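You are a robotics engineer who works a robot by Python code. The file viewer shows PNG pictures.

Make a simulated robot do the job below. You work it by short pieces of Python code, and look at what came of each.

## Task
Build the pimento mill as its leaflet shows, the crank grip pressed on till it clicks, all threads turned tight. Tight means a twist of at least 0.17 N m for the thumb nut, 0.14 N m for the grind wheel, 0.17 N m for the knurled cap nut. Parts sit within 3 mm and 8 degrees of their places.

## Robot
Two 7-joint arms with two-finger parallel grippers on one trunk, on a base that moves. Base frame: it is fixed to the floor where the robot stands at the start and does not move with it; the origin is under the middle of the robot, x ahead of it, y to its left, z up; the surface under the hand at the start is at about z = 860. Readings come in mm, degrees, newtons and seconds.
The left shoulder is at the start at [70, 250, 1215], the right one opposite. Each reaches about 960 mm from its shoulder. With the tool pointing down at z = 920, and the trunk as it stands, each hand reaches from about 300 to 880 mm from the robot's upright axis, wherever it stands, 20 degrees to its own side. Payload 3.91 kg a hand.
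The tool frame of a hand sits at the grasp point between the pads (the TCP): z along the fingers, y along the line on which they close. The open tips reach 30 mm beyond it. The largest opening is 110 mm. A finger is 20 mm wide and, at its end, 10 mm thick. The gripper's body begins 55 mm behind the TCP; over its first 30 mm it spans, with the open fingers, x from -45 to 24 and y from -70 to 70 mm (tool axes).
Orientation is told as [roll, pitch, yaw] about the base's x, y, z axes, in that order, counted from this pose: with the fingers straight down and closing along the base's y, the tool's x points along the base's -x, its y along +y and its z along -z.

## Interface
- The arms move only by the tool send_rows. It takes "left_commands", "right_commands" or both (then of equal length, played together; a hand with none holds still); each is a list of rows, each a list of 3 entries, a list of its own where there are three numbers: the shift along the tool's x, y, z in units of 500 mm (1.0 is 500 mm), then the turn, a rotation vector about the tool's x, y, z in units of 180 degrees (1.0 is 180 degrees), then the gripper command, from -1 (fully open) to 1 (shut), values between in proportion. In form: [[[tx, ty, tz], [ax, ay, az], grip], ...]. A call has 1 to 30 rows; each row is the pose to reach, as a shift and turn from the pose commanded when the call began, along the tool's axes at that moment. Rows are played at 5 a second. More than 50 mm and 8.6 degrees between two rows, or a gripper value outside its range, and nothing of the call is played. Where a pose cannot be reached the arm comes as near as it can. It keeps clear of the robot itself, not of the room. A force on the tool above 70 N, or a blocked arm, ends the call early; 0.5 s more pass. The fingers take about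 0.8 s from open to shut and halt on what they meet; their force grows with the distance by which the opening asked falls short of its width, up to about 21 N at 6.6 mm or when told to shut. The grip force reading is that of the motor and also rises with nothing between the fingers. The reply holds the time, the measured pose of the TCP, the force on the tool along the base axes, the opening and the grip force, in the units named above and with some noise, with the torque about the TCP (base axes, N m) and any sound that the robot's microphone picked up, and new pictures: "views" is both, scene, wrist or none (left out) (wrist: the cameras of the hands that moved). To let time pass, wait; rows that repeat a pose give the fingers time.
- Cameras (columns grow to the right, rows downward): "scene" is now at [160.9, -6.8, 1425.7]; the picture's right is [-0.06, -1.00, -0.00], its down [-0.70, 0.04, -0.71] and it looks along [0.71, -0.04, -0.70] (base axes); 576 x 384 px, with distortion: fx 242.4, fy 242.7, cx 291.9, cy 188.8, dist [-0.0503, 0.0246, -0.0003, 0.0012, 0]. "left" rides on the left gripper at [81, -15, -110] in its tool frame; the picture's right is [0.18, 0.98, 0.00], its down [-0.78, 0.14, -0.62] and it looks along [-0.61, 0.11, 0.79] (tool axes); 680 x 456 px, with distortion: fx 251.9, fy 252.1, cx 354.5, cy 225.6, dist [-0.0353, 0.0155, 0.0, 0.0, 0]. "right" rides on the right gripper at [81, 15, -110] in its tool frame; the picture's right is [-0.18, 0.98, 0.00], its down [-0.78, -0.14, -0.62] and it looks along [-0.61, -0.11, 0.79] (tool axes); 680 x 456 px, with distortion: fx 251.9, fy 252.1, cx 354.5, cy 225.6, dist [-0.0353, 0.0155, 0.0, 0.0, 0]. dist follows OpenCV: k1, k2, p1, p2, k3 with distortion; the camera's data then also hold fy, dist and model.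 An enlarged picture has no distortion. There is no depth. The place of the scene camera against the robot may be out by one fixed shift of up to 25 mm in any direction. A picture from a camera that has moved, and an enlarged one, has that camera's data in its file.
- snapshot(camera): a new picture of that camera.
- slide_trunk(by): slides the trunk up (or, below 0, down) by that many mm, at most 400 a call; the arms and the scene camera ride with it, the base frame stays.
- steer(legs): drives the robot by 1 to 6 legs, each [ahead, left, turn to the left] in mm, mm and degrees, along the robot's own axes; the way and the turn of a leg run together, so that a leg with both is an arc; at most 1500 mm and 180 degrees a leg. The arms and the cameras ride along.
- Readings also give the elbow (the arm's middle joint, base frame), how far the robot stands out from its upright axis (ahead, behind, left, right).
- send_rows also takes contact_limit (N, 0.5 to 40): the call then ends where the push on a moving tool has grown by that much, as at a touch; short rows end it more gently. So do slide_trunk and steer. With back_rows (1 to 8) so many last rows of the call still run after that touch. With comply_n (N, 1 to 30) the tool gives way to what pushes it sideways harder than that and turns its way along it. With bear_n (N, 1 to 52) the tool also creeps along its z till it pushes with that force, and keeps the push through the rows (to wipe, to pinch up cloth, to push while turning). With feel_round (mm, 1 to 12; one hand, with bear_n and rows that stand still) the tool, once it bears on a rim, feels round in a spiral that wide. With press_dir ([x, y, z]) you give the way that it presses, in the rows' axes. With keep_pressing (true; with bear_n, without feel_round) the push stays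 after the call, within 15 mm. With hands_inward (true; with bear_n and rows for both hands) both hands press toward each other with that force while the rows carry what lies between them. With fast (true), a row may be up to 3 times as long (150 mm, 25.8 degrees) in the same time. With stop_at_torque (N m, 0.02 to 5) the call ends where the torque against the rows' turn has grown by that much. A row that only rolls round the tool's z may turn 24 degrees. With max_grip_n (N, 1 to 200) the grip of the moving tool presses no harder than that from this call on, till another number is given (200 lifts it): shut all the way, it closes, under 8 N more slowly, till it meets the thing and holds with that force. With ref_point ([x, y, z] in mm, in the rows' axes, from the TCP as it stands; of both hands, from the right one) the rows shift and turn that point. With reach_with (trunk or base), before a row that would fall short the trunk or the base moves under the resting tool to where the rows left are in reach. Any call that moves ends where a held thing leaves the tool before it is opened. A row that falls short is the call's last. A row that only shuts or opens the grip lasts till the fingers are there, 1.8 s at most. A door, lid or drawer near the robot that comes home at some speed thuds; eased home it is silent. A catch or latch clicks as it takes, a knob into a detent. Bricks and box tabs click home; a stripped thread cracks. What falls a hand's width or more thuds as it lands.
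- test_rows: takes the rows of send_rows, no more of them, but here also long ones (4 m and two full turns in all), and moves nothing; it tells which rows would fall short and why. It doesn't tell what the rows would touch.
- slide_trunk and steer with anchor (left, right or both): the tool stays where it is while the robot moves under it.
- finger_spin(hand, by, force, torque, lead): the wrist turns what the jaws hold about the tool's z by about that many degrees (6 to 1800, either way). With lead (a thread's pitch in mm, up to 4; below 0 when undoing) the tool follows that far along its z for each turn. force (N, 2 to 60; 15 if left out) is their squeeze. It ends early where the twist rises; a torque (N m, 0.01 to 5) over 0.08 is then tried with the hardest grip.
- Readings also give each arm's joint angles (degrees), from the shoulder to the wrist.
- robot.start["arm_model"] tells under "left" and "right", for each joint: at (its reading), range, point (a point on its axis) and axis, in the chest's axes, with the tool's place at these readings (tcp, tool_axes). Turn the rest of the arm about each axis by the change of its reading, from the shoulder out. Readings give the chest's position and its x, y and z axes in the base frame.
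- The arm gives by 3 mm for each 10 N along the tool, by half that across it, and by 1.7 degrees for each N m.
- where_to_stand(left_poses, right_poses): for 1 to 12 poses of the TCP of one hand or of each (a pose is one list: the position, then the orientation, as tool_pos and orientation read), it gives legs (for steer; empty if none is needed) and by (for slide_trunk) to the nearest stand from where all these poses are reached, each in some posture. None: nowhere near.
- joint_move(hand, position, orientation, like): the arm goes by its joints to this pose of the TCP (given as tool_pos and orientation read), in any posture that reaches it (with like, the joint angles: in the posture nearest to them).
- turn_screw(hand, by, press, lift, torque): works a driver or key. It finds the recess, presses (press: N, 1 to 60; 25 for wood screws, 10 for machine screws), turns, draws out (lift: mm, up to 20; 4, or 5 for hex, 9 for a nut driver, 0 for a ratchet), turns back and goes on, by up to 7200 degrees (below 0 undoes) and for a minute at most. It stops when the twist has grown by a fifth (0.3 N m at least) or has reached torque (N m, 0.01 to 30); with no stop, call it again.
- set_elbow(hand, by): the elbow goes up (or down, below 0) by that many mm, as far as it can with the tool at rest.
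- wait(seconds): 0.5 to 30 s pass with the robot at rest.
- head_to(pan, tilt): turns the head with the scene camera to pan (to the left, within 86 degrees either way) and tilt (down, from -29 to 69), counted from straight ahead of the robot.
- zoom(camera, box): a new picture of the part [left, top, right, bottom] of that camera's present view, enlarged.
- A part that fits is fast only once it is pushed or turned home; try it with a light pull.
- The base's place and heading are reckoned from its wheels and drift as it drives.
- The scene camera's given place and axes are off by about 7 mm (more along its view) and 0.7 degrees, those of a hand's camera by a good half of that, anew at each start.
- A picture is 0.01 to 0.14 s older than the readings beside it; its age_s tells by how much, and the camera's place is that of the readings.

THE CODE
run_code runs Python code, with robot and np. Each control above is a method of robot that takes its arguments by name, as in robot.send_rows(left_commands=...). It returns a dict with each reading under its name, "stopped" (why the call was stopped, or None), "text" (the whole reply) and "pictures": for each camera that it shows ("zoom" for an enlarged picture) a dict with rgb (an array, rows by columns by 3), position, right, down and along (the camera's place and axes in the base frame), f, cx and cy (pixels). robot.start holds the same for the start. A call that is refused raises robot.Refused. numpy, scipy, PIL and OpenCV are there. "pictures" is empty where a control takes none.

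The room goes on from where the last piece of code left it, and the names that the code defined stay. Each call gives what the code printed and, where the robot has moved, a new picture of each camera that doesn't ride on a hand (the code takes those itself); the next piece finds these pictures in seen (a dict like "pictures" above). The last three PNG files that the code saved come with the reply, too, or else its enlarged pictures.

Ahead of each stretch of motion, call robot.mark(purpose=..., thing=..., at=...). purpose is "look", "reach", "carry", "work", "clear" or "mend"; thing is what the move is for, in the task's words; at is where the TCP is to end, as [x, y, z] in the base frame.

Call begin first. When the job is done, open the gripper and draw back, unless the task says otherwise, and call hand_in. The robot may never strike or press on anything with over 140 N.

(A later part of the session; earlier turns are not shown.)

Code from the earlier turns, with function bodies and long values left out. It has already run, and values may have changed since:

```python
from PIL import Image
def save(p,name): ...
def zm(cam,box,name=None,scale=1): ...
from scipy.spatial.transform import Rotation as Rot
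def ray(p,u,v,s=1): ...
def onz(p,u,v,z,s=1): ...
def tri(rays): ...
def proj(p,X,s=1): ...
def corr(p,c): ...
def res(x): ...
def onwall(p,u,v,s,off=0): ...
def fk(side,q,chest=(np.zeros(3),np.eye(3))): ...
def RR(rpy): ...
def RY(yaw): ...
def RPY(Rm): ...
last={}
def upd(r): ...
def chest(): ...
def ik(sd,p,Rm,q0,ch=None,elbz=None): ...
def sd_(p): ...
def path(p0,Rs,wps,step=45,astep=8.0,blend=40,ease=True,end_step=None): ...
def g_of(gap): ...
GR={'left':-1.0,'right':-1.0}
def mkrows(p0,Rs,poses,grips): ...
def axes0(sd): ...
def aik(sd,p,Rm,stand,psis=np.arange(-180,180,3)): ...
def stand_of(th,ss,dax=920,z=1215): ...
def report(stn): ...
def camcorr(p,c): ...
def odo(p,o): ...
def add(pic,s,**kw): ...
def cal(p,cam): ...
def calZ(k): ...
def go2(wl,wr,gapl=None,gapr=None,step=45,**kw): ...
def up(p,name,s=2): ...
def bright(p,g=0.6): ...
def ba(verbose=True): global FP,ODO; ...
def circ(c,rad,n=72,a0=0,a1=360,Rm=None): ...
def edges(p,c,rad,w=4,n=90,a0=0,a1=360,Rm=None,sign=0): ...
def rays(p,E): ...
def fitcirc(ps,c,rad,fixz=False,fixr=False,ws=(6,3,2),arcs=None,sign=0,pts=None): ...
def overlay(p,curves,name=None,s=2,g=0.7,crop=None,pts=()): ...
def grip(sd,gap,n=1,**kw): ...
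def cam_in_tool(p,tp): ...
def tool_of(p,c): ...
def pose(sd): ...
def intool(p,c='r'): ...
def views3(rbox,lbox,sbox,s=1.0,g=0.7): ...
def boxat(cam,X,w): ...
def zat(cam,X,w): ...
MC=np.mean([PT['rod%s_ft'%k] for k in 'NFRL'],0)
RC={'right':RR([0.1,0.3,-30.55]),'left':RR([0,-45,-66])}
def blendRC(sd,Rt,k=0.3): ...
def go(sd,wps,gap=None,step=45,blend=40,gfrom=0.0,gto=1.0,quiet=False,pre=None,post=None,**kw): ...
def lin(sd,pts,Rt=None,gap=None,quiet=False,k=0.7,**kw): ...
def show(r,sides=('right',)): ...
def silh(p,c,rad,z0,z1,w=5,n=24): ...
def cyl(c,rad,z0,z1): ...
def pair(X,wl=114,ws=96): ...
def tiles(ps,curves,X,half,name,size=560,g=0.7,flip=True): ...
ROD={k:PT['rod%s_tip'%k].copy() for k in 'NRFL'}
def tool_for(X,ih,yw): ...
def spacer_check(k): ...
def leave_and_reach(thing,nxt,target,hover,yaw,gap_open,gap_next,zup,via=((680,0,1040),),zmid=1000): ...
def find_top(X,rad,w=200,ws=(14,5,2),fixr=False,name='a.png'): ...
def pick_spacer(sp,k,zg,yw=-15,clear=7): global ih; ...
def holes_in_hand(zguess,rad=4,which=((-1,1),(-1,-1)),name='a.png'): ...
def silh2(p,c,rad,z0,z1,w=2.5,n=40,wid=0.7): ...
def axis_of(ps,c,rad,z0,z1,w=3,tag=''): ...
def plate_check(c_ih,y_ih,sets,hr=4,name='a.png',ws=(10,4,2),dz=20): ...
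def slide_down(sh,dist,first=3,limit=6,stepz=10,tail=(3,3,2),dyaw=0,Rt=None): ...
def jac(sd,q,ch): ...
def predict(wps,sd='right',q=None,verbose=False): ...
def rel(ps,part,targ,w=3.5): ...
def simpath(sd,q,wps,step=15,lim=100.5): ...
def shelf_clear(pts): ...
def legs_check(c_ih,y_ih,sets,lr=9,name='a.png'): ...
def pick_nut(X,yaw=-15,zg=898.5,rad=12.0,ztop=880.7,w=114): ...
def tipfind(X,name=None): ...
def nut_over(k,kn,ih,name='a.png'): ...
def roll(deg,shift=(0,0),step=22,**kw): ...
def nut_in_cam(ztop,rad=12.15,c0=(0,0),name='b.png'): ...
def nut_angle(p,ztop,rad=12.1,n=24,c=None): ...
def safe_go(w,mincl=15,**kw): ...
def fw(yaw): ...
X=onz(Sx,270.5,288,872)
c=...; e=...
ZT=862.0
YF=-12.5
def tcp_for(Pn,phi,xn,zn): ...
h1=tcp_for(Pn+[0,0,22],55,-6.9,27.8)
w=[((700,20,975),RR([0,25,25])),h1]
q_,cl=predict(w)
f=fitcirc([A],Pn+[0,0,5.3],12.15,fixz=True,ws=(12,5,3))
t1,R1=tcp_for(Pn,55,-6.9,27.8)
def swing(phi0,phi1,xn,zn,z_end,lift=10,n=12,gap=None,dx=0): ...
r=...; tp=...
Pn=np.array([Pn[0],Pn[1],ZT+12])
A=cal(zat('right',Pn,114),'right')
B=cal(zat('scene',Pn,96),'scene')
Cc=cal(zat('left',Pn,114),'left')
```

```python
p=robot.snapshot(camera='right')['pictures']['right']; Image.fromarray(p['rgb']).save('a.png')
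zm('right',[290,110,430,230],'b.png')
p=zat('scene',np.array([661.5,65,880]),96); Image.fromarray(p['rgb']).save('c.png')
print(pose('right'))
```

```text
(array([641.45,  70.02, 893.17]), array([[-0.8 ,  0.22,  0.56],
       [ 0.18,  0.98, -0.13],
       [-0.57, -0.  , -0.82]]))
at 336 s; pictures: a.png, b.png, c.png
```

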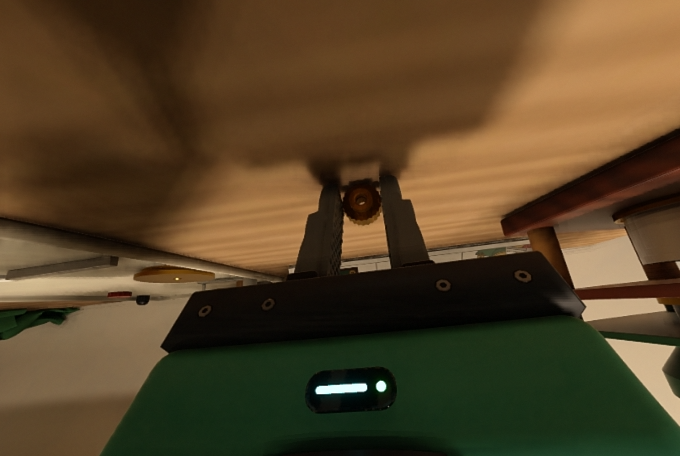

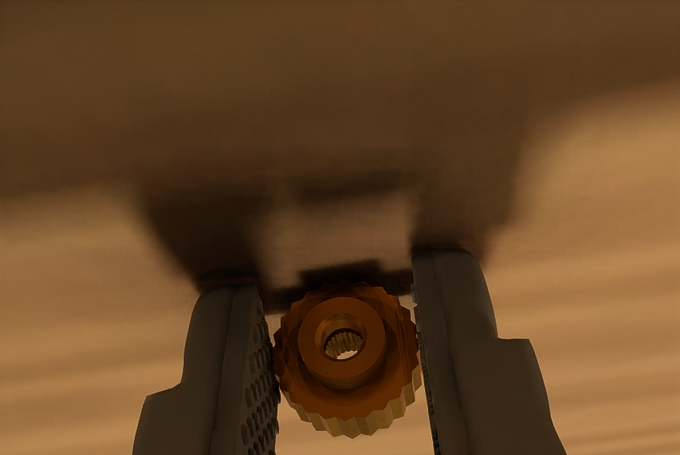

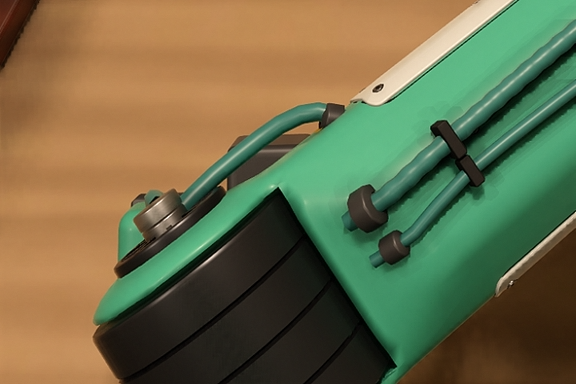

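```python
robot.mark(purpose='mend',thing='thumb nut (turn it collar down)',at=[682,60,892])
tp,tR=pose('right')
# check on the table height of the lowest finger corner through the swing
r=grip('right',36)
p=zm('right',[290,110,430,230],'a.png')
r=swing(-35,55,0.5,26,877.5,lift=9,n=12,dx=6)
p=zm('right',[290,110,430,230],'b.png')
```

```text
t 336.3 stopped: 
  right [641.9  69.7 889.7] F [-0.4 -0.5 -0.2] T [ 0.    0.01 -0.02] gap 35.9 0.0 q [  59   33 -103  126   23 -103  124] elb [ 665 -250 1108]
  >> stops so far: 1
t 339.5 stopped: 
  right [681.9  60.8 889.3] F [0.3 0.1 0.3] T [0.   0.01 0.  ] gap 35.9 0.0 q [ 54  37 -77  83 115 -95  70] elb [ 642 -280 1095]
  >> stops so far: 1
   true [682.94  59.78 891.61] [  0.19  55.11 -12.45] pt [661.85  64.52 877.15]
at 340 s; pictures: scene, a.png, b.png
```

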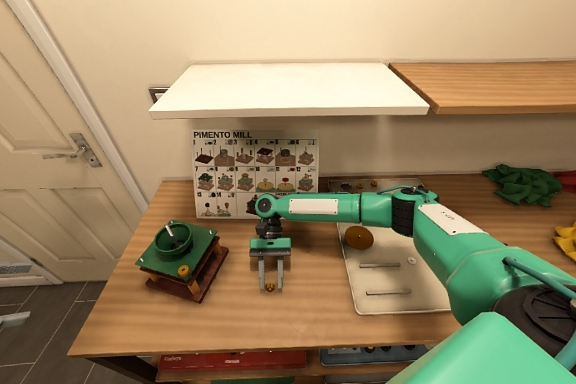

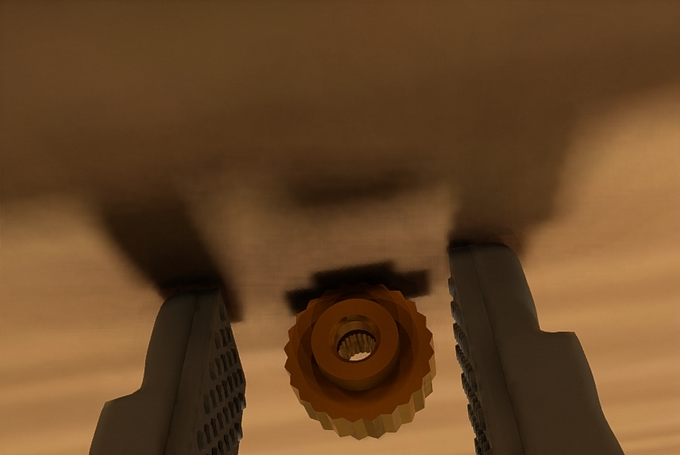

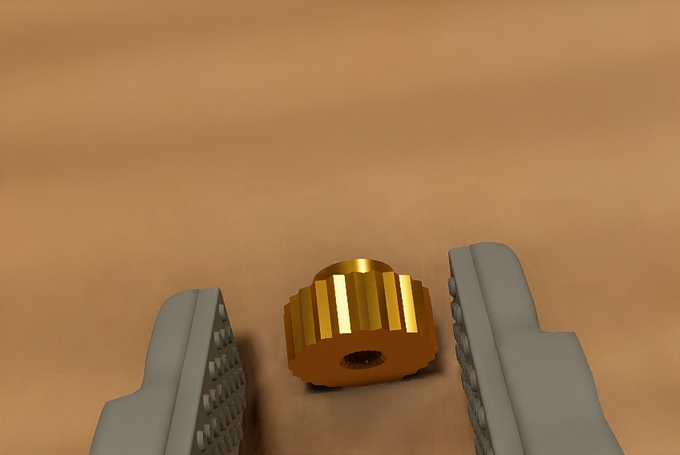

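```python
P=cal(p,'right')
def nutmodel(c,yaw=YF):
    a=fw(yaw); Rm=np.stack([np.cross([0,0,1.],a),[0,0,1.],a],1)
    return [circ(c+a*4.5,12.15,Rm=Rm),circ(c-a*4.5,12.15,Rm=Rm),circ(c-a*10.8,7,Rm=Rm),circ(c+a*4.5,3.4,n=24,Rm=Rm)]
# hole centre on the far face, at z = table + 12
h=onz(P,(362,358),ZT+12.1) if True else None
print(h)
c=np.array(h).ravel()-4.5*fw(YF); print(c)
overlay(P,nutmodel(c),'a.png',s=2,crop=(400,400,1100,900))
```

```text
Traceback (most recent call last):
  File "code106", line 6, in <module>
    h=onz(P,(362,358),ZT+12.1) if True else None
      ~~~^^^^^^^^^^^^^^^^^^^^^
TypeError: onz() missing 1 required positional argument: 'z'
at 340 s; pictures: none, as the robot has not moved
```

```python
h=onz(P,362,358,ZT+12.1)
print(h)
c=np.array(h).ravel()-4.5*fw(YF); print(c)
overlay(P,nutmodel(c),'a.png',s=2,crop=(400,400,1100,900))
```

```text
[666.48  66.2  874.1 ]
[662.09  67.17 874.1 ]
at 340 s; pictures: a.png
```

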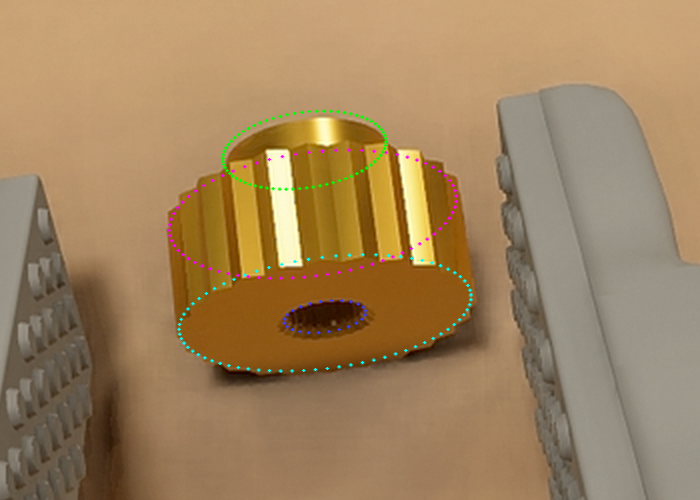

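```python
Pn=np.array([662.1,67.2,874.4]); T,Rm=tcp_for(Pn,55,0.5,26)
robot.mark(purpose='mend',thing='thumb nut (turn it collar down)',at=[float(v) for v in T])
tp,_=pose('right')
r=lin('right',[tp+(T-tp)*[1,1,0.4],T],Rt=Rm,contact_limit=4)
r=grip('right',None)
p=zm('right',[290,110,430,230],'a.png')
if last['right_finger_gap']>21:
    T2,_=tcp_for(np.array([662.1,67.2,ZT+10.5+5]),-35,0.5,26)
    robot.mark(purpose='mend',thing='thumb nut (turn it collar down)',at=[float(v) for v in T2])
    r=swing(55,-35,0.5,26,ZT+10.5+6,lift=7,n=12)
    p=zm('right',[290,110,430,230],'b.png')
```

```text
t 340.3 stopped: 
  right [683.9  63.7 886.5] F [ 0.  -0.2  0.4] T [-0.01  0.01  0.01] gap 35.9 0.0 q [ 53  37 -77  83 114 -95  70] elb [ 644 -277 1091]
  >> stops so far: 1
   true [683.07  62.46 889.01] [ -0.04  54.93 -12.58]
t 340.9 stopped: 
  right [683.2  62.9 886.1] F [-0.8 -0.6 -0.1] T [-0.03 -0.02  0.03] gap 23.6 20.9 q [ 53  37 -77  83 114 -95  70] elb [ 644 -277 1091]
  >> stops so far: 1
t 344.0 stopped: 
  right [646.6  72.5 897.6] F [-0.6 -0.2 -0.8] T [-0.01  0.03  0.03] gap 23.6 21.1 q [  60   33 -102  126   24 -103  124] elb [ 667 -249 1113]
  >> stops so far: 1
   true [645.84  69.92 900.17] [ -0.45 -34.87 -12.56] pt [659.91  66.58 878.55]
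at 344 s; pictures: scene, a.png, b.png
```

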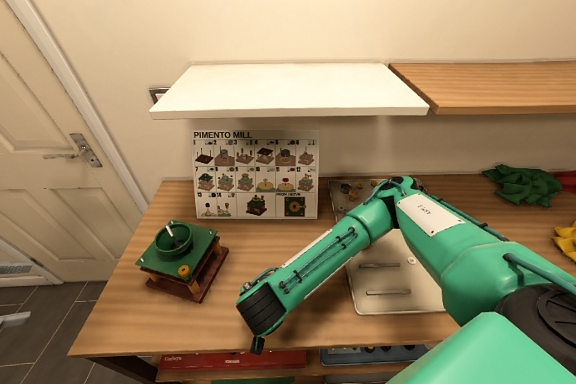

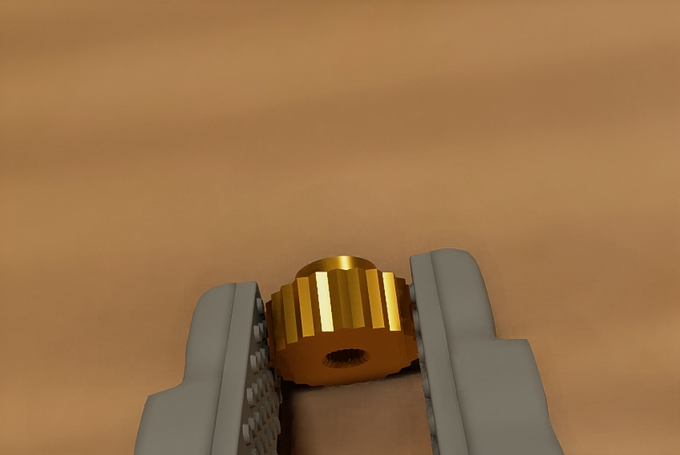

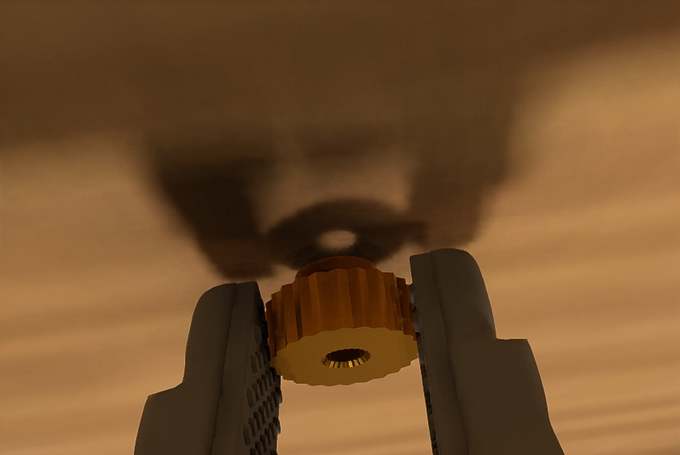

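```python
tp,tR=pose('right')
robot.mark(purpose='mend',thing='thumb nut (set it down collar down)',at=[float(tp[0]),float(tp[1]),float(tp[2]-6)])
r=lin('right',[tp-[0,0,z] for z in (3,4.5,5.5,6.5,7.5)],Rt=RR([0,-35,YF]),contact_limit=2.0)
p=zm('right',[290,110,430,230],'a.png'); tp,tR=pose('right'); print(tp+tR@[0.5,0,26])
```

```text
t 345.6 stopped: stopped in row 5 (right hand): the force on the tool changed by as much as was asked; the commanded pose now l
  right [646.3  71.  891. ] F [ 0.2 -0.4 -0.7] T [ 0.02  0.01 -0.02] gap 23.6 21.1 q [  60   33 -104  125   23 -102  125] elb [ 666 -247 1115]
  >> stops so far: 1
   true [647.46  70.7  894.15] [  0.02 -35.22 -12.28]
[661.72  67.6  872.63]
at 346 s; pictures: scene, a.png
```

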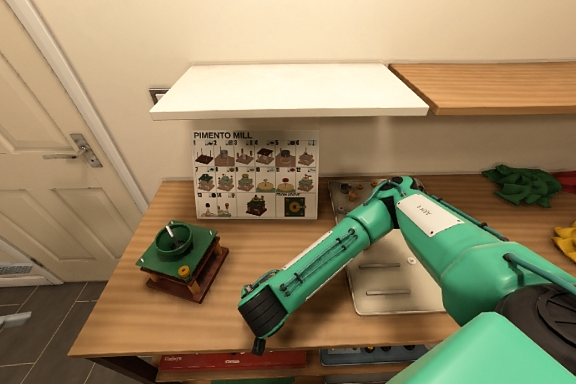

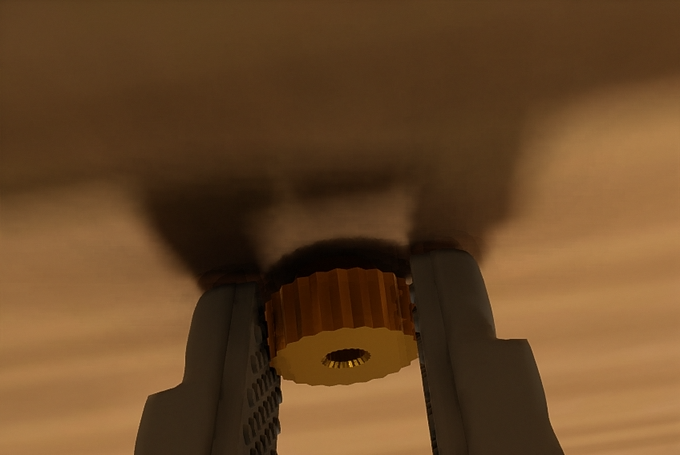

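```python
robot.mark(purpose='mend',thing='thumb nut (grip it upright)',at=[661.7,67.6,894.5])
r=grip('right',38)
r=swing(-35,0,0.5,26,878,lift=4,n=6)
p=zm('right',[290,110,430,230],'b.png')
A=cal(zat('right',np.array([661.7,67.6,877]),114),'right'); f=fitcirc([A],[661.7,67.6,877],12.0,fixz=True,ws=(20,8,4,3)); print(f)
overlay(A,[circ(*f[:2])],'a.png',s=1.2)
```

```text
t 346.2 stopped: 
  right [646.5  71.2 891.1] F [-0.5 -0.5  0.2] T [0.01 0.01 0.02] gap 37.5 0.1 q [  60   33 -104  125   23 -102  125] elb [ 668 -247 1115]
  >> stops so far: 1
t 348.1 stopped: 
  right [663.2  68.4 902.1] F [0.5 0.  0.2] T [-0.04 -0.02  0.05] gap 37.5 0.1 q [ 62  42 -89 117  63 -84 105] elb [ 658 -298 1142]
  >> stops so far: 1
   true [663.43  66.7  903.31] [ -0.17  -0.12 -12.78] pt [662.97  66.72 877.31]
(array([662.84,  66.9 , 877.  ]), np.float64(12.216155382547607), 0.173, 81)
at 348 s; pictures: scene, b.png, a.png
```

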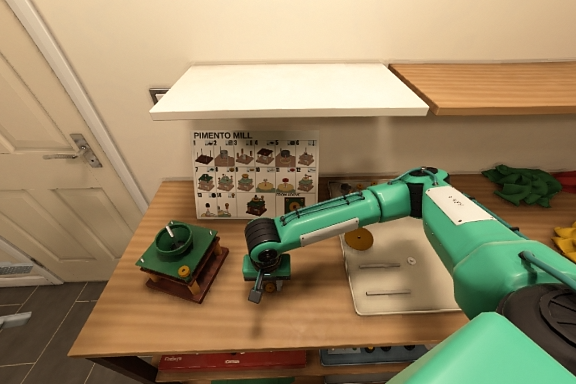

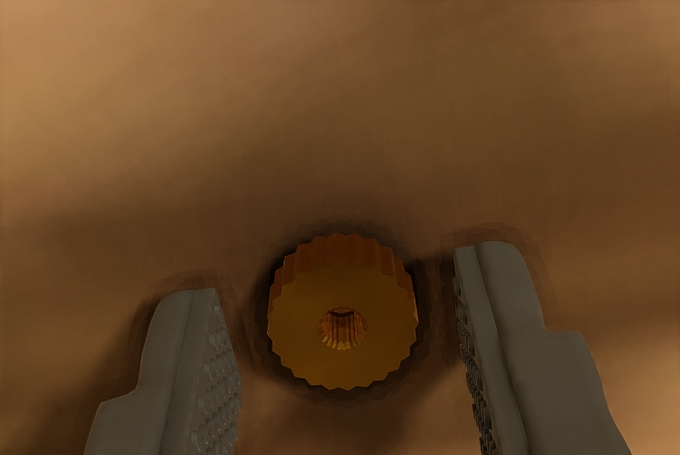

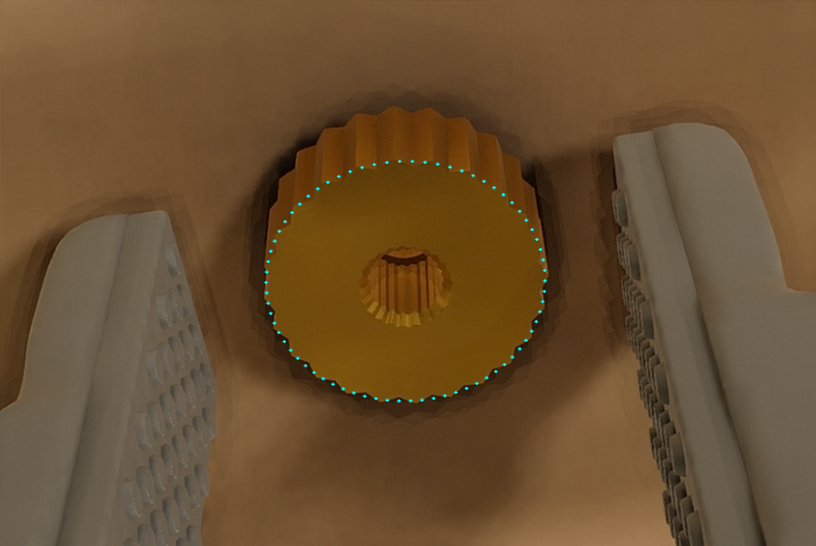

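```python
c=f[0]
r=lin('right',[(c[0],c[1],898),(c[0],c[1],894.2)],Rt=RY(YF))
r=grip('right',None)
gi=intool(zm('right',[300,130,420,230])); tp,_=pose('right')
g=fitcirc([gi],[0,0,877-tp[2]],12.1,fixz=True,ws=(20,8,4,3)); print('in hand',g,'z by pose',877-tp[2]); overlay(gi,[circ(*g[:2])],'a.png',s=1.2)
NHI=g[0].copy()
HF=ROD['F']+[0,0,32.5+17]+6*fw(150)
w=[((tp[0],tp[1],925),None),((715,80,990),None),((770,100,1026),RY(50)),((866,205,1033),RY(115)),(HF,RY(150))]
predict(w); print(HF, ROD)
```

```text
t 348.9 stopped: 
  right [660.9  68.3 892. ] F [-0.1  0.5  0.1] T [0.01 0.02 0.  ] gap 37.5 0.0 q [ 61  41 -90 117  62 -83 104] elb [ 657 -297 1139]
  >> stops so far: 1
   true [662.05  66.36 895.43] [ -0.26   0.03 -12.19]
t 349.8 stopped: 
  right [661.   68.3 892.2] F [0.5 0.1 1.2] T [ 0.01 -0.03 -0.01] gap 23.4 20.8 q [ 61  41 -90 117  62 -83 104] elb [ 655 -299 1137]
  >> stops so far: 1
in hand (array([  0.31,  -0.06, -17.69]), np.float64(12.124979365374157), 0.183, 84) z by pose -17.69381323862649
end q [ 83.   3. -88.  57.  84. -88. -81.] elbow [ 710.  -29. 1244.] min shelf clearance 7 at [ 864.  213. 1033.] elbow there [ 722. -129. 1238.] min elbow z 1143
[ 860.22  309.34 1036.54] {'N': array([695.58, 263.35, 987.3 ]), 'R': array([801.95, 200.09, 987.19]), 'F': array([865.42, 306.34, 987.04]), 'L': array([759.13, 369.88, 987.17])}
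at 350 s; pictures: scene, a.png
```

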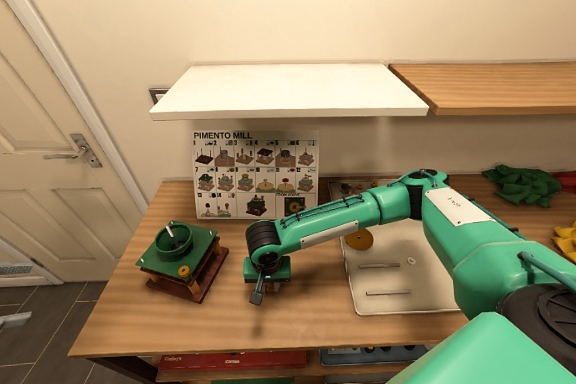

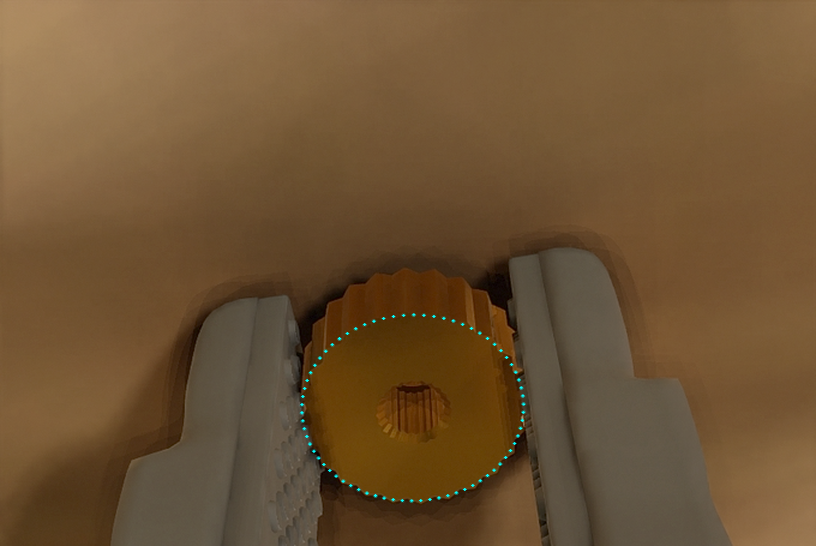

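```python
print(sd_(np.array([722,-129,1238.])),sd_(np.array([710,-29,1244.])))
print([ (j['range']) for j in robot.start['arm_model']['right']['joints']] if 'joints' in robot.start['arm_model']['right'] else robot.start['arm_model']['right'])
for yw in (60,90,120,150):
    w=[((tp[0],tp[1],925),None),((715,80,990),None),((770,100,1026),RY(yw*0.2)),((866,205,1033),RY(yw*0.55)),(HF,RY(yw))]
    print(yw); predict(w)
```

```text
[  30.61  364.57 1238.  ] [ 125.63  397.97 1244.  ]
{'at': [68.95, 62.16, -47.62, 119.05, -87.31, 115.14, -126.17], 'range': [[-66.0, 170.0], [-23.0, 147.0], [-147.0, 147.0], [2.0, 144.0], [-164.0, 164.0], [-115.0, 115.0], [-172.0, 172.0]], 'point': [[65.2, -173.6, 0.7], [65.2, -249.2, 0.8], [117.6, -355.3, -19.1], [256.8, -596.1, -57.5], [335.6, -521.6, -5.9], [469.2, -337.6, 101.8], [469.6, -337.6, 46.8]], 'axis': [[0.0, -1.0, 0.0006], [-0.3555, -0.0006, -0.9347], [0.4365, -0.8843, -0.1655], [-0.2944, -0.3142, 0.9025], [0.5312, 0.7313, 0.4279], [-0.8074, 0.59, -0.006], [0.0069, -0.0008, -1.0]], 'slides': [False, False, False, False, False, False, False], 'tcp': [470.5, -337.7, -88.2], 'tool_axes': [[-1.0, -0.0003, -0.0069], [-0.0003, 1.0, -0.0008], [0.0069, -0.0008, -1.0]]}
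60
end q [ 82.   3. -85.  57.  81. -89.   9.] elbow [ 708.  -28. 1234.] min shelf clearance 12 at [ 864.  230. 1034.] elbow there [ 720. -111. 1226.] min elbow z 1143
90
end q [ 82.   3. -86.  57.  82. -89. -21.] elbow [ 709.  -29. 1237.] min shelf clearance 10 at [ 864.  217. 1033.] elbow there [ 721. -125. 1228.] min elbow z 1143
120
end q [ 83.   3. -87.  57.  83. -88. -51.] elbow [ 709.  -29. 1241.] min shelf clearance 9 at [ 865.  217. 1033.] elbow there [ 721. -124. 1231.] min elbow z 1143
150
end q [ 83.   3. -88.  57.  84. -88. -81.] elbow [ 710.  -29. 1243.] min shelf clearance 8 at [ 865.  212. 1033.] elbow there [ 721. -129. 1233.] min elbow z 1143
at 350 s; pictures: none, as the robot has not moved
```

```python
for yw in (60,150):
    w=[((tp[0],tp[1],920),None),((735,100,985),RY(yw*0.1)),((790,160,1030),RY(yw*0.4)),((852,235,1034),RY(yw*0.8)),(HF,RY(yw))]
    print(yw); predict(w)
    o=simpath('right',last['right_joint angles'],w); print([int(shelf_clear(x[1][2])) for x in o][::3])
    ps=path(tp,RC['right'],w,step=30); print(len(ps),[ (int(np.linalg.norm(p_[:2]-MC[:2])),int(p_[2])) for p_,_ in ps])
print(sd_(ROD['F']),sd_(ROD['R']),sd_(ROD['L']),sd_(np.r_[MC[:2],1000]))
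```

```text
60
end q [ 82.   3. -85.  57.  81. -89.   9.] elbow [ 708.  -29. 1235.] min shelf clearance 16 at [ 855.  265. 1035.] elbow there [ 718.  -79. 1231.] min elbow z 1143
[100, 80, 60, 44, 31, 23, 21, 18, 16, 18]
16 [(247, 908), (237, 930), (221, 947), (206, 964), (190, 981), (172, 995), (153, 1009), (134, 1021), (116, 1028), (100, 1031), (89, 1032), (82, 1033), (77, 1034), (77, 1035), (80, 1036), (83, 1036)]
150
end q [ 84.   3. -89.  57.  84. -87. -81.] elbow [ 710.  -29. 1246.] min shelf clearance 13 at [ 821.  198. 1032.] elbow there [ 720. -159. 1234.] min elbow z 1143
[100, 82, 66, 51, 41, 34, 28, 22, 17, 14, 13, 12, 12, 13, 13, 12, 13, 15, 16]
24 [(247, 908), (236, 930), (220, 948), (204, 966), (191, 981), (178, 992), (167, 1000), (155, 1007), (144, 1015), (134, 1022), (124, 1027), (116, 1030), (108, 1031), (101, 1031), (95, 1032), (91, 1032), (88, 1033), (86, 1033), (83, 1034), (79, 1034), (76, 1035), (78, 1036), (81, 1036), (83, 1036)]
[486.69 318.95 987.04] [369.2  357.87 987.19] [525.67 436.49 987.17] [ 447.47  397.25 1000.  ]
at 350 s; pictures: none, as the robot has not moved
```

```python
def q_elbow(q,by,sd='right'):
    ch=chest(); q=np.array(q,float); p0,Rq,pts=fk(sd,q,ch); z0=pts[3][2]
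    for it in range(200):
        p,Rm,J=jac(sd,q,ch); nv=np.linalg.svd(J)[2][-1]
        dz=fk(sd,q+0.1*nv,ch)[2][3][2]-fk(sd,q,ch)[2][3][2]; need=z0+by-fk(sd,q,ch)[2][3][2]
        if abs(need)<0.5: break
        q=q+nv*np.clip(0.1*need/dz,-1,1)
        p,Rm,J=jac(sd,q,ch); e=np.r_[p0-p,np.degrees(Rot.from_matrix(Rq@Rm.T).as_rotvec())]; q=q+np.linalg.pinv(J)@e
    return q
w=[((735,100,985),RY(15)),((790,160,1030),RY(60)),((854,235,1034),RY(120)),(HF,RY(150))]
q1,_=predict([((tp[0],tp[1],925),None)])
for by in (-30,-50,-70):
    q2=q_elbow(q1,by); print(by,np.round(q2)); q3,_=predict(w,q=q2)
    q4,_=predict([(ROD['F']+[0,0,25],RY(150))]+[(ROD['F']+[0,0,25],RY(y)) for y in (60,-30,60,150,60,-30,60,150)],q=q3)
```

```text
end q [ 63.  42. -88. 119.  65. -86. 105.] elbow [ 660. -301. 1151.] min shelf clearance 93 at [662.  68. 925.] elbow there [ 660. -301. 1151.] min elbow z 1141
-30 [ 57.  42. -80. 119.  62. -90. 102.]
end q [ 82.   3. -85.  57.  81. -89. -81.] elbow [ 708.  -29. 1234.] min shelf clearance 16 at [ 855.  251. 1035.] elbow there [ 719.  -93. 1226.] min elbow z 1125
end q [ 80.   3. -86.  55.  80. -87. -82.] elbow [ 706.  -28. 1223.] min shelf clearance 29 at [ 863.  308. 1022.] elbow there [ 707.  -28. 1227.] min elbow z 1194
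-50 [ 52.  41. -75. 119.  60. -94. 101.]
end q [ 81.   3. -83.  57.  79. -91. -81.] elbow [ 707.  -28. 1227.] min shelf clearance 16 at [ 855.  251. 1035.] elbow there [ 717.  -93. 1216.] min elbow z 1105
end q [ 79.   3. -84.  55.  78. -89. -83.] elbow [ 705.  -27. 1216.] min shelf clearance 30 at [ 863.  308. 1022.] elbow there [ 706.  -28. 1220.] min elbow z 1182
-70 [ 48.  40. -70. 119.  58. -97.  99.]
end q [ 80.   3. -80.  57.  76. -92. -82.] elbow [ 706.  -27. 1219.] min shelf clearance 16 at [ 855.  251. 1035.] elbow there [ 715.  -91. 1207.] min elbow z 1085
end q [ 78.   3. -81.  55.  76. -90. -83.] elbow [ 703.  -27. 1209.] min shelf clearance 31 at [ 863.  308. 1022.] elbow there [ 704.  -27. 1213.] min elbow z 1170
at 350 s; pictures: none, as the robot has not moved
```

```python
HF=ROD['F']+[0,0,32.7+14]+6*fw(150)
w=[((tp[0],tp[1],920),None),((735,100,985),RY(10)),((785,160,1024),RY(45)),((850,238,1026),RY(100)),(HF,RY(150))]
_,cl=predict(w)
if cl>15:
    robot.mark(purpose='carry',thing='thumb nut',at=[float(v) for v in HF])
    r=go('right',w,step=28)
    if not r['stopped']: sh=nut_over('F','R',NHI)
```

```text
end q [ 83.   3. -89.  57.  84. -87. -81.] elbow [ 710.  -29. 1244.] min shelf clearance 18 at [ 821.  203. 1025.] elbow there [ 720. -153. 1227.] min elbow z 1143
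t 355.3 stopped: 
  right [ 859.4  310.6 1030.9] F [-0.2 -0.7 -0.7] T [ 0.05 -0.02  0.02] gap 23.4 21.0 q [ 83   4 -88  59  83 -87 -80] elb [ 711  -33 1242]
  >> stops so far: 1
   rows 25 true [ 860.47  310.12 1031.71] [ -0.07   0.29 149.82] err [ 0.25  0.78 -2.03]
tips (array([865.98, 306.78, 987.04]), np.float64(1.9668091619631571), 0.024, 84) (array([804.4 , 199.73, 987.19]), np.float64(1.9753781819180976), 0.02, 87)
scale 1.0028767452016099 tip [865.81 306.92 986.6 ] nut bottom [860.28 310.26 998.71] in hand (array([  0.4 ,   0.02, -17.69]), np.float64(12.10549260026826), 0.211, 89)
left need 3.02 (q 1.6 4.8) hand says 2.42
shift [  5.53  -3.34 -12.11]
at 355 s; pictures: scene, a.png
```

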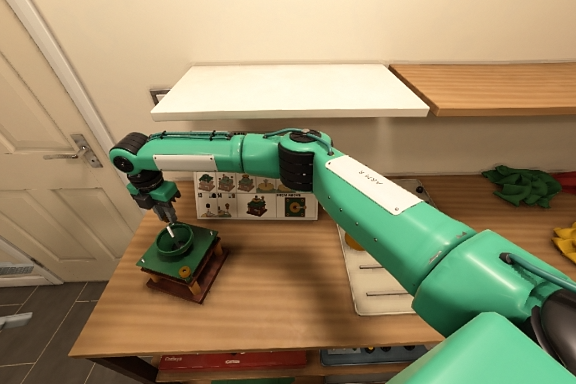

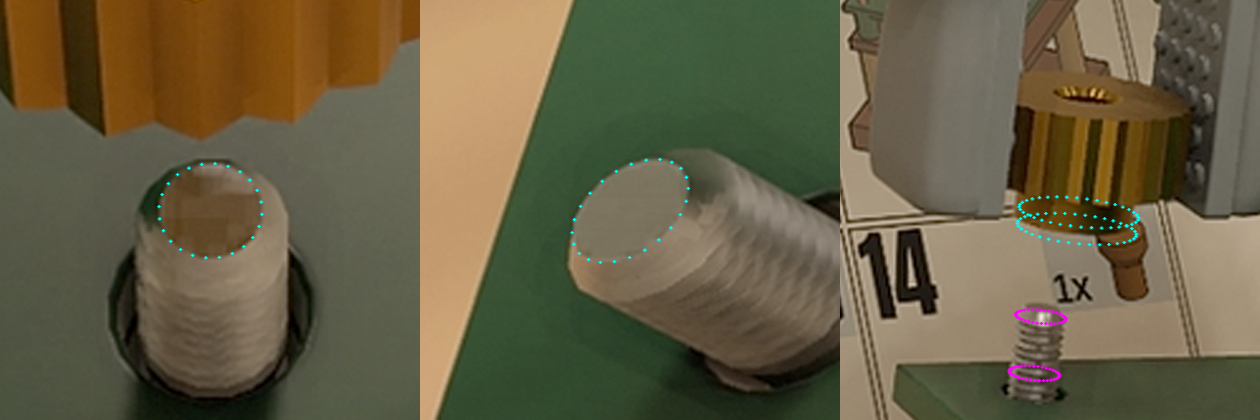

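```python
robot.mark(purpose='carry',thing='thumb nut',at=[865.8,306.9,1014])
r=slide_down(sh,18,first=3,limit=4,stepz=4,tail=(2,2,2),Rt=RY(150))
L=cal(zat('left',ROD['F']+[0,0,5],114),'left'); tiles([L],[],ROD['F']+[0,0,5],28,'a.png')
p=zm('right',[300,130,420,230],'b.png')
```

```text
t 357.6 stopped: stopped in row 7 (right hand): the force on the tool changed by as much as was asked; the commanded pose now l
  right [ 866.   306.6 1010.8] F [1.7 1.5 0.9] T [-0.06 -0.06 -0.03] gap 23.4 20.5 q [ 82   4 -90  57  84 -86 -82] elb [ 710  -33 1235]
  >> stops so far: 1
   true [ 864.9   307.49 1013.84] [  0.23  -0.21 150.2 ]
   went 17.87193866566929
at 358 s; pictures: scene, a.png, b.png
```

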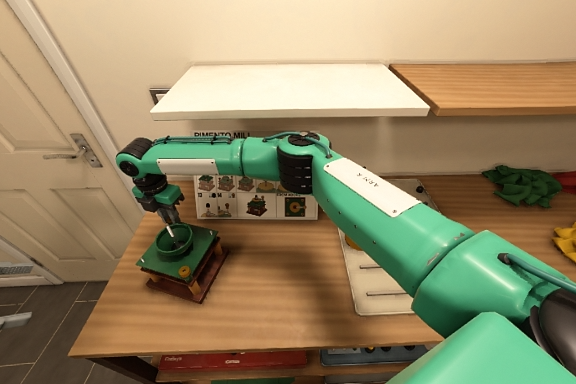

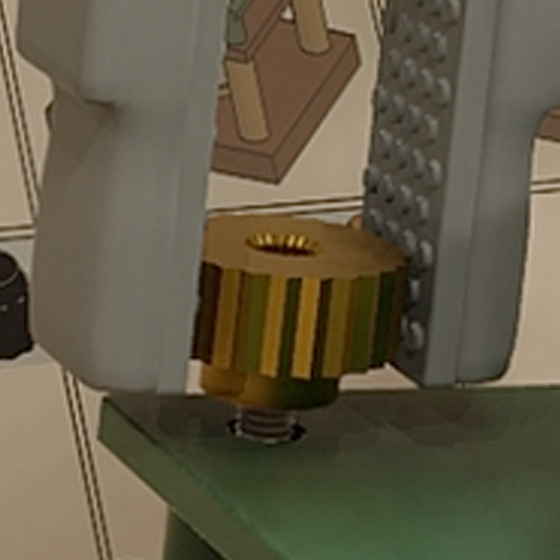

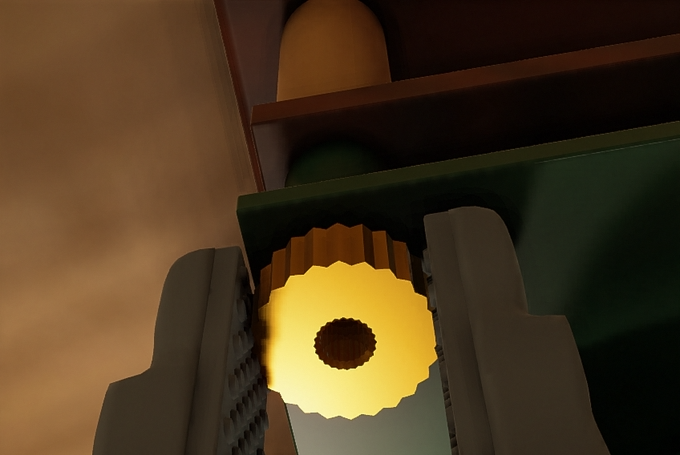

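```python
def clr():
    return shelf_clear(fk('right',np.array(last['right_joint angles']),chest())[2])
def back(deg,gap_open,dz=0.0,shift=(0,0),step=23.5,shut=True):
    """open, roll back (counter-clockwise), shut: one call"""
    tp,tR=pose('right'); z=tR[:,2]; ax=np.cross(z,[0,0,-1.]); Rc=Rot.from_rotvec(0.7*(tR.T@ax))
    sh=list(map(float,tR.T@np.array([shift[0],shift[1],-dz])/500)); go_=g_of(gap_open)
    rows=[[[0,0,0],[0,0,0],go_]]
    n=int(np.ceil(abs(deg)/step)); rv=lambda a:list(map(float,(Rc*Rot.from_euler('z',-a,degrees=True)).as_rotvec()/np.pi))
    rows.append([sh,rv(6),go_])
    for i in range(n): rows.append([sh,rv(6+(deg-6)*(i+1)/n),go_])
    if shut: rows.append([sh,rv(deg),1.0])
    r=upd(robot.send_rows(right_commands=rows)); GR['right']=1.0 if shut else go_; RC['right']=pose('right')[1]; return r
def brief(r,tag):
    p,Rm=pose('right')
    print(tag,'t',r['time'],(r['stopped'] or '')[:60],'F',np.array(r['right_ft_force']),'Tz',r['right_ft_torque'][2],'gap',r['right_finger_gap'],'j7',round(r['right_joint angles'][6]),'j6',round(r['right_joint angles'][5]),'elb z',round(r['right_elbow'][2]),'clr %.0f'%clr(),p,RPY(Rm))
robot.mark(purpose='work',thing='thumb nut',at=[865.8,306.9,1010])
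r=roll(230,shift=(0.25,0.2),step=23,bear_n=3,stop_at_torque=0.15); brief(r,'cw')
L=cal(zat('left',ROD['F']+[0,0,5],114),'left'); tiles([L],[],ROD['F']+[0,0,5],28,'a.png')
```

```text
t 360.3 stopped: 
  right [ 864.5  308.  1009.9] F [-0.1  1.9  2.8] T [0.   0.02 0.  ] gap 23.4 20.7 q [ 72   2 -68  57  63 -96 145] elb [ 692  -25 1170]
  >> stops so far: 1
   true [ 864.56  307.33 1013.25] [ -0.26   0.16 -79.72]
cw t 360.3  F [-0.1  1.9  2.8] Tz 0.0 gap 23.4 j7 145 j6 -96 elb z 1170 clr 44 [ 864.56  307.33 1013.25] [ -0.26   0.16 -79.72]
at 360 s; pictures: scene, a.png
```

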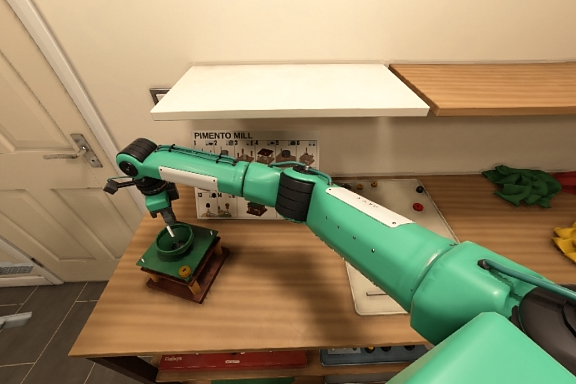

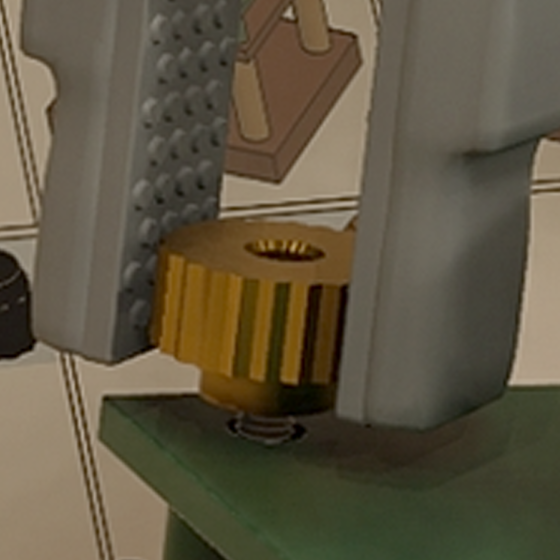

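```python
def cw(deg,shift=(0,0),step=23.5,**kw):
    n=int(np.ceil(abs(deg)/step)); Rs=RC['right']; sh=list(map(float,Rs.T@np.array([shift[0],shift[1],0.])/500))
    rows=[[sh,[0,0,float(deg*(i+1)/n/180)],GR['right']] for i in range(n)]
    r=upd(robot.send_rows(right_commands=rows,**kw)); RC['right']=pose('right')[1]; return r
def strokes(n,deg=220,gap_open=34,tq=0.12,mincl=14,j7hi=150):
    for i in range(n):
        F=np.array(last['right_ft_force']); j7=last['right_joint angles'][6]
        r=back(j7-(j7hi-deg),gap_open,dz=np.clip(-0.3*F[2],-1,1),shift=np.clip(0.15*F[:2],-1,1)); brief(r,'back')
        if r['stopped'] or clr()<mincl or r['right_finger_gap']<gap_open-13: return r
        F=np.array(r['right_ft_force'])
        r=cw(deg,shift=np.clip(0.12*F[:2],-1,1),stop_at_torque=tq); brief(r,'cw  ')
        if r['stopped']: return r
    return r
r=strokes(2)
L=cal(zat('left',ROD['F']+[0,0,5],114),'left'); tiles([L],[],ROD['F']+[0,0,5],28,'a.png')
```

```text
back t 363.9  F [-1.7 -0.7  0.8] Tz 0.01 gap 23.8 j7 -68 j6 -89 elb z 1213 clr 37 [ 866.05  308.08 1013.06] [  0.32  -0.17 135.36]
cw   t 366.4  F [-2.5 -0.9 -0.5] Tz 0.04 gap 23.5 j7 151 j6 -96 elb z 1175 clr 44 [ 863.61  307.92 1012.84] [ -0.22  -0.34 -85.03]
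back t 369.9  F [ 0.8 -0.3 -0.2] Tz 0.0 gap 24.1 j7 -68 j6 -88 elb z 1217 clr 38 [ 865.17  307.49 1012.44] [ -0.29  -0.26 136.01]
cw   t 372.3  F [-2.3  1.2  0.9] Tz 0.01 gap 24.1 j7 150 j6 -96 elb z 1173 clr 45 [ 864.6   306.66 1011.28] [ -0.12   0.32 -84.03]
at 372 s; pictures: scene, a.png
```

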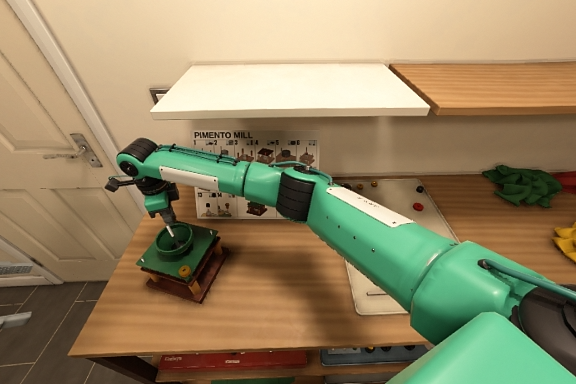

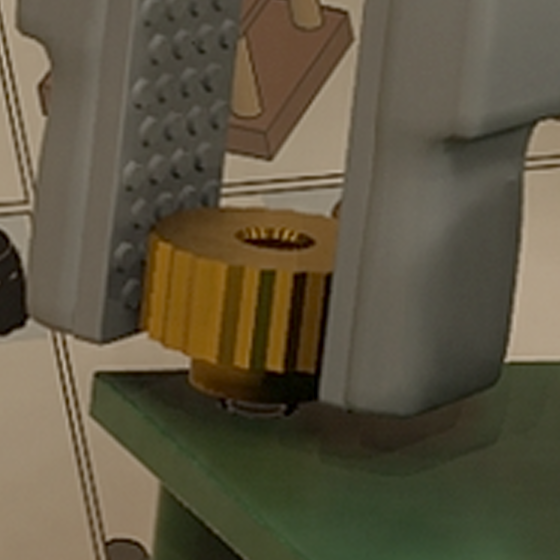

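```python
r=strokes(5)
print(r['text'][-600:])
L=cal(zat('left',ROD['F']+[0,0,5],114),'left'); tiles([L],[],ROD['F']+[0,0,5],28,'a.png')
```

```text
back t 376.3  F [-1.2  0.1  0.4] Tz -0.02 gap 23.7 j7 -67 j6 -89 elb z 1216 clr 37 [ 865.05  307.68 1013.78] [  0.05   0.22 135.77]
cw   t 378.7  F [2.2 2.4 0. ] Tz 0.02 gap 23.6 j7 151 j6 -96 elb z 1171 clr 44 [ 865.76  306.03 1012.56] [  0.14  -0.07 -84.47]
back t 382.7  F [1.5 0.8 0. ] Tz -0.01 gap 23.6 j7 -68 j6 -88 elb z 1219 clr 37 [ 865.69  306.57 1012.85] [ -0.16   0.13 136.39]
cw   t 385.2  F [ 0.1 -1.6 -0.2] Tz -0.02 gap 23.6 j7 150 j6 -96 elb z 1175 clr 44 [ 864.44  305.89 1012.43] [ -0.14  -0.06 -83.69]
back t 388.7  F [-0.5 -0.1  0.5] Tz 0.01 gap 24.3 j7 -67 j6 -89 elb z 1216 clr 39 [ 865.9   307.74 1013.84] [  0.03   0.32 136.05]
cw   t 391.4  F [ 0.  -2.6  0.1] Tz 0.03 gap 24.2 j7 150 j6 -96 elb z 1170 clr 45 [ 865.59  306.02 1012.04] [  0.09  -0.12 -84.38]
back t 394.9  F [ 0.4 -0.7 -0.3] Tz 0.01 gap 24.2 j7 -68 j6 -88 elb z 1220 clr 37 [ 866.49  306.54 1014.14] [ -0.06   0.05 136.28]
cw   t 396.8 stopped in row 8 (right hand): the torque grew by the amount F [2.6 1.4 0.4] Tz -0.05 gap 23.7 j7 61 j6 -92 elb z 1198 clr 38 [ 866.14  305.37 1013.6 ] [-0.02 -0.07  6.8 ]
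ight_grasp_force: 20.6
right_joint angles: [75.8, 3.3, -77.2, 57.3, 71.5, -91.7, 60.6]
right_elbow: [704.7, -32.7, 1198.5]
right joints allow a turn about the tool's z of: [140.0, -230.0]
trunk travel left (down, up): [-723.0, 217.0]
robot x, y, heading: [196.3, 94.2, 15.3]
stands out: [761.0, 290.0, 693.0, 332.0]
chest position: [196.5, 94.4, 1292.2]
chest axes: [[0.9643, 0.2647, -0.0045], [-0.2647, 0.9643, -0.0019], [0.0039, 0.003, 1.0]]
head pan, tilt: [-29.9, 42.1]
stops so far: 1
stopped in row 8 (right hand): the torque grew by the amount asked; the commanded pose is now the measured one
at 397 s; pictures: scene, a.png
```

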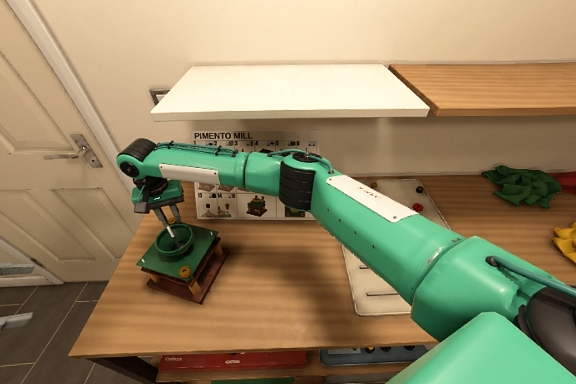

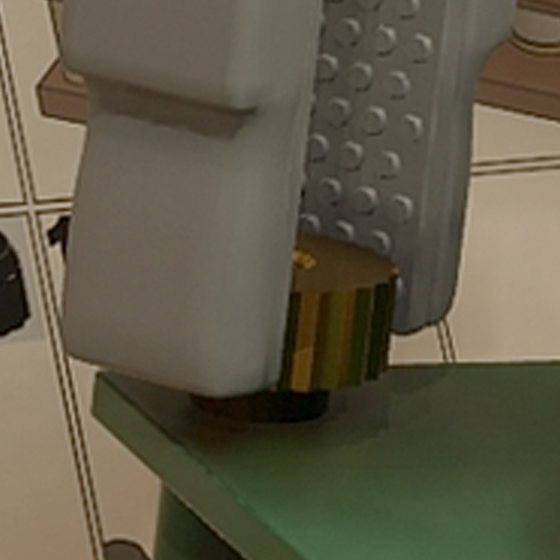

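```python
def ang(zt=992.7,rad=12.1,n=24):
    p=zm('right',[300,120,420,230]); return nut_angle(p,zt,rad,n)
def tighten(deg=30,tq=0.2,step=3,zt=992.7,rad=12.1,n=24,sh=True):
    a0=ang(zt,rad,n); y0=RPY(pose('right')[1])[2]; F=np.array(last['right_ft_force']); T0=last['right_ft_torque'][2]
    kw={} if tq is None else {'stop_at_torque':tq}
    r=cw(deg,step=step,shift=np.clip(0.12*F[:2],-1,1) if sh else (0,0),**kw); brief(r,'tight'); a1=ang(zt,rad,n); y1=RPY(pose('right')[1])[2]
    print('   T0',T0,'hand turned %.1f'%((y0-y1+180)%360-180),'knurl',np.round(a0,2),np.round(a1,2),'moved (mod %.0f) %.1f'%(360/n,(a0[0]-a1[0]+2)%(360/n)-2))
    ex=[l for l in r['text'].split('\n') if 'sound' in l or 'crack' in l or 'click' in l]
    if ex: print(ex)
    return r
r=tighten(36,0.19)
```

```text
tight t 400.8 stopped in row 8 (right hand): the torque grew by the amount F [-0.4  1.7  0.6] Tz -0.07 gap 23.7 j7 80 j6 -93 elb z 1193 clr 40 [ 865.05  305.67 1013.68] [ -0.14  -0.1  -12.54]
   T0 -0.05 hand turned 19.3 knurl [-0.46  0.11] [-3.83  0.11] moved (mod 15) 3.4
at 401 s; pictures: scene, 863_zoom.png, 868_zoom.png
```

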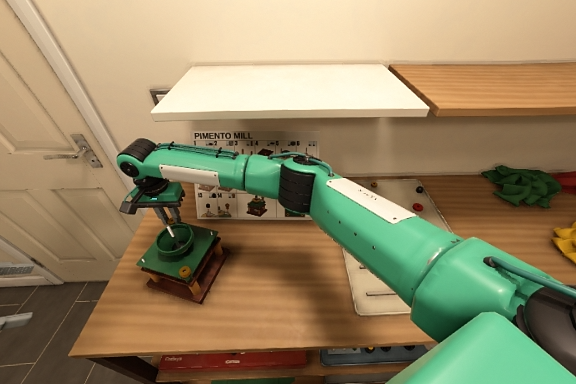

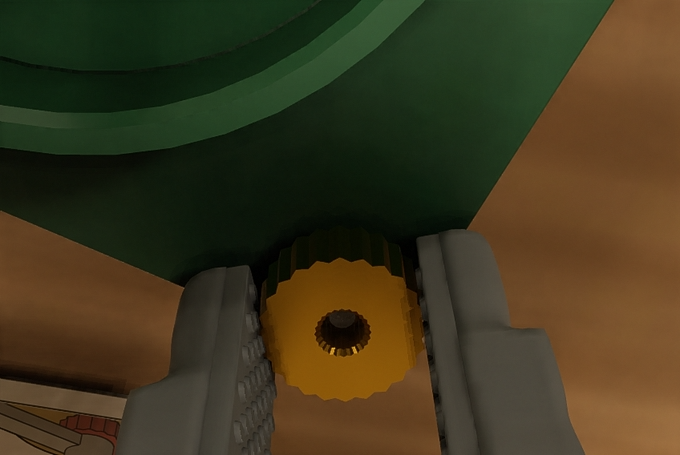

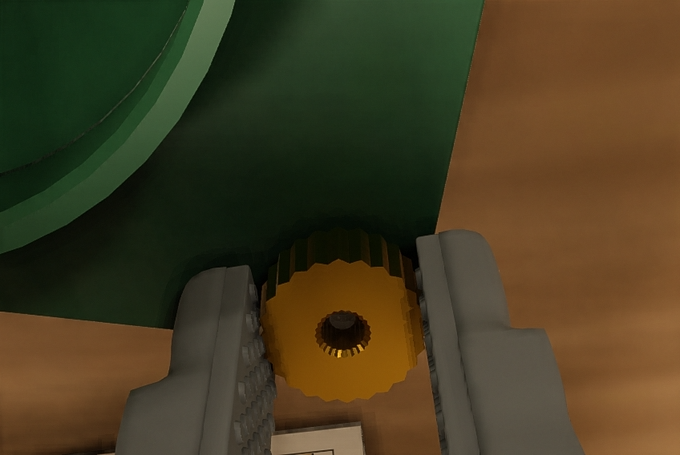

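```python
r=tighten(16,None,step=4); print(r['right_ft_torque'])
r=upd(robot.wait(seconds=0.5)); print(r['right_ft_torque'])
Image.fromarray(zm('right',[300,120,420,230])['rgb']).save('a.png')
```

```text
tight t 402.0  F [ 0.2  2.1 -0.1] Tz 0.15 gap 23.9 j7 95 j6 -94 elb z 1186 clr 40 [ 865.11  306.09 1013.54] [ -0.15  -0.07 -28.29]
   T0 -0.07 hand turned 15.7 knurl [-3.9   0.11] [2.75 0.11] moved (mod 15) 8.4
[0.07, -0.05, 0.15]
[-0.01, 0.1, 0.11]
at 402 s; pictures: scene, a.png
```

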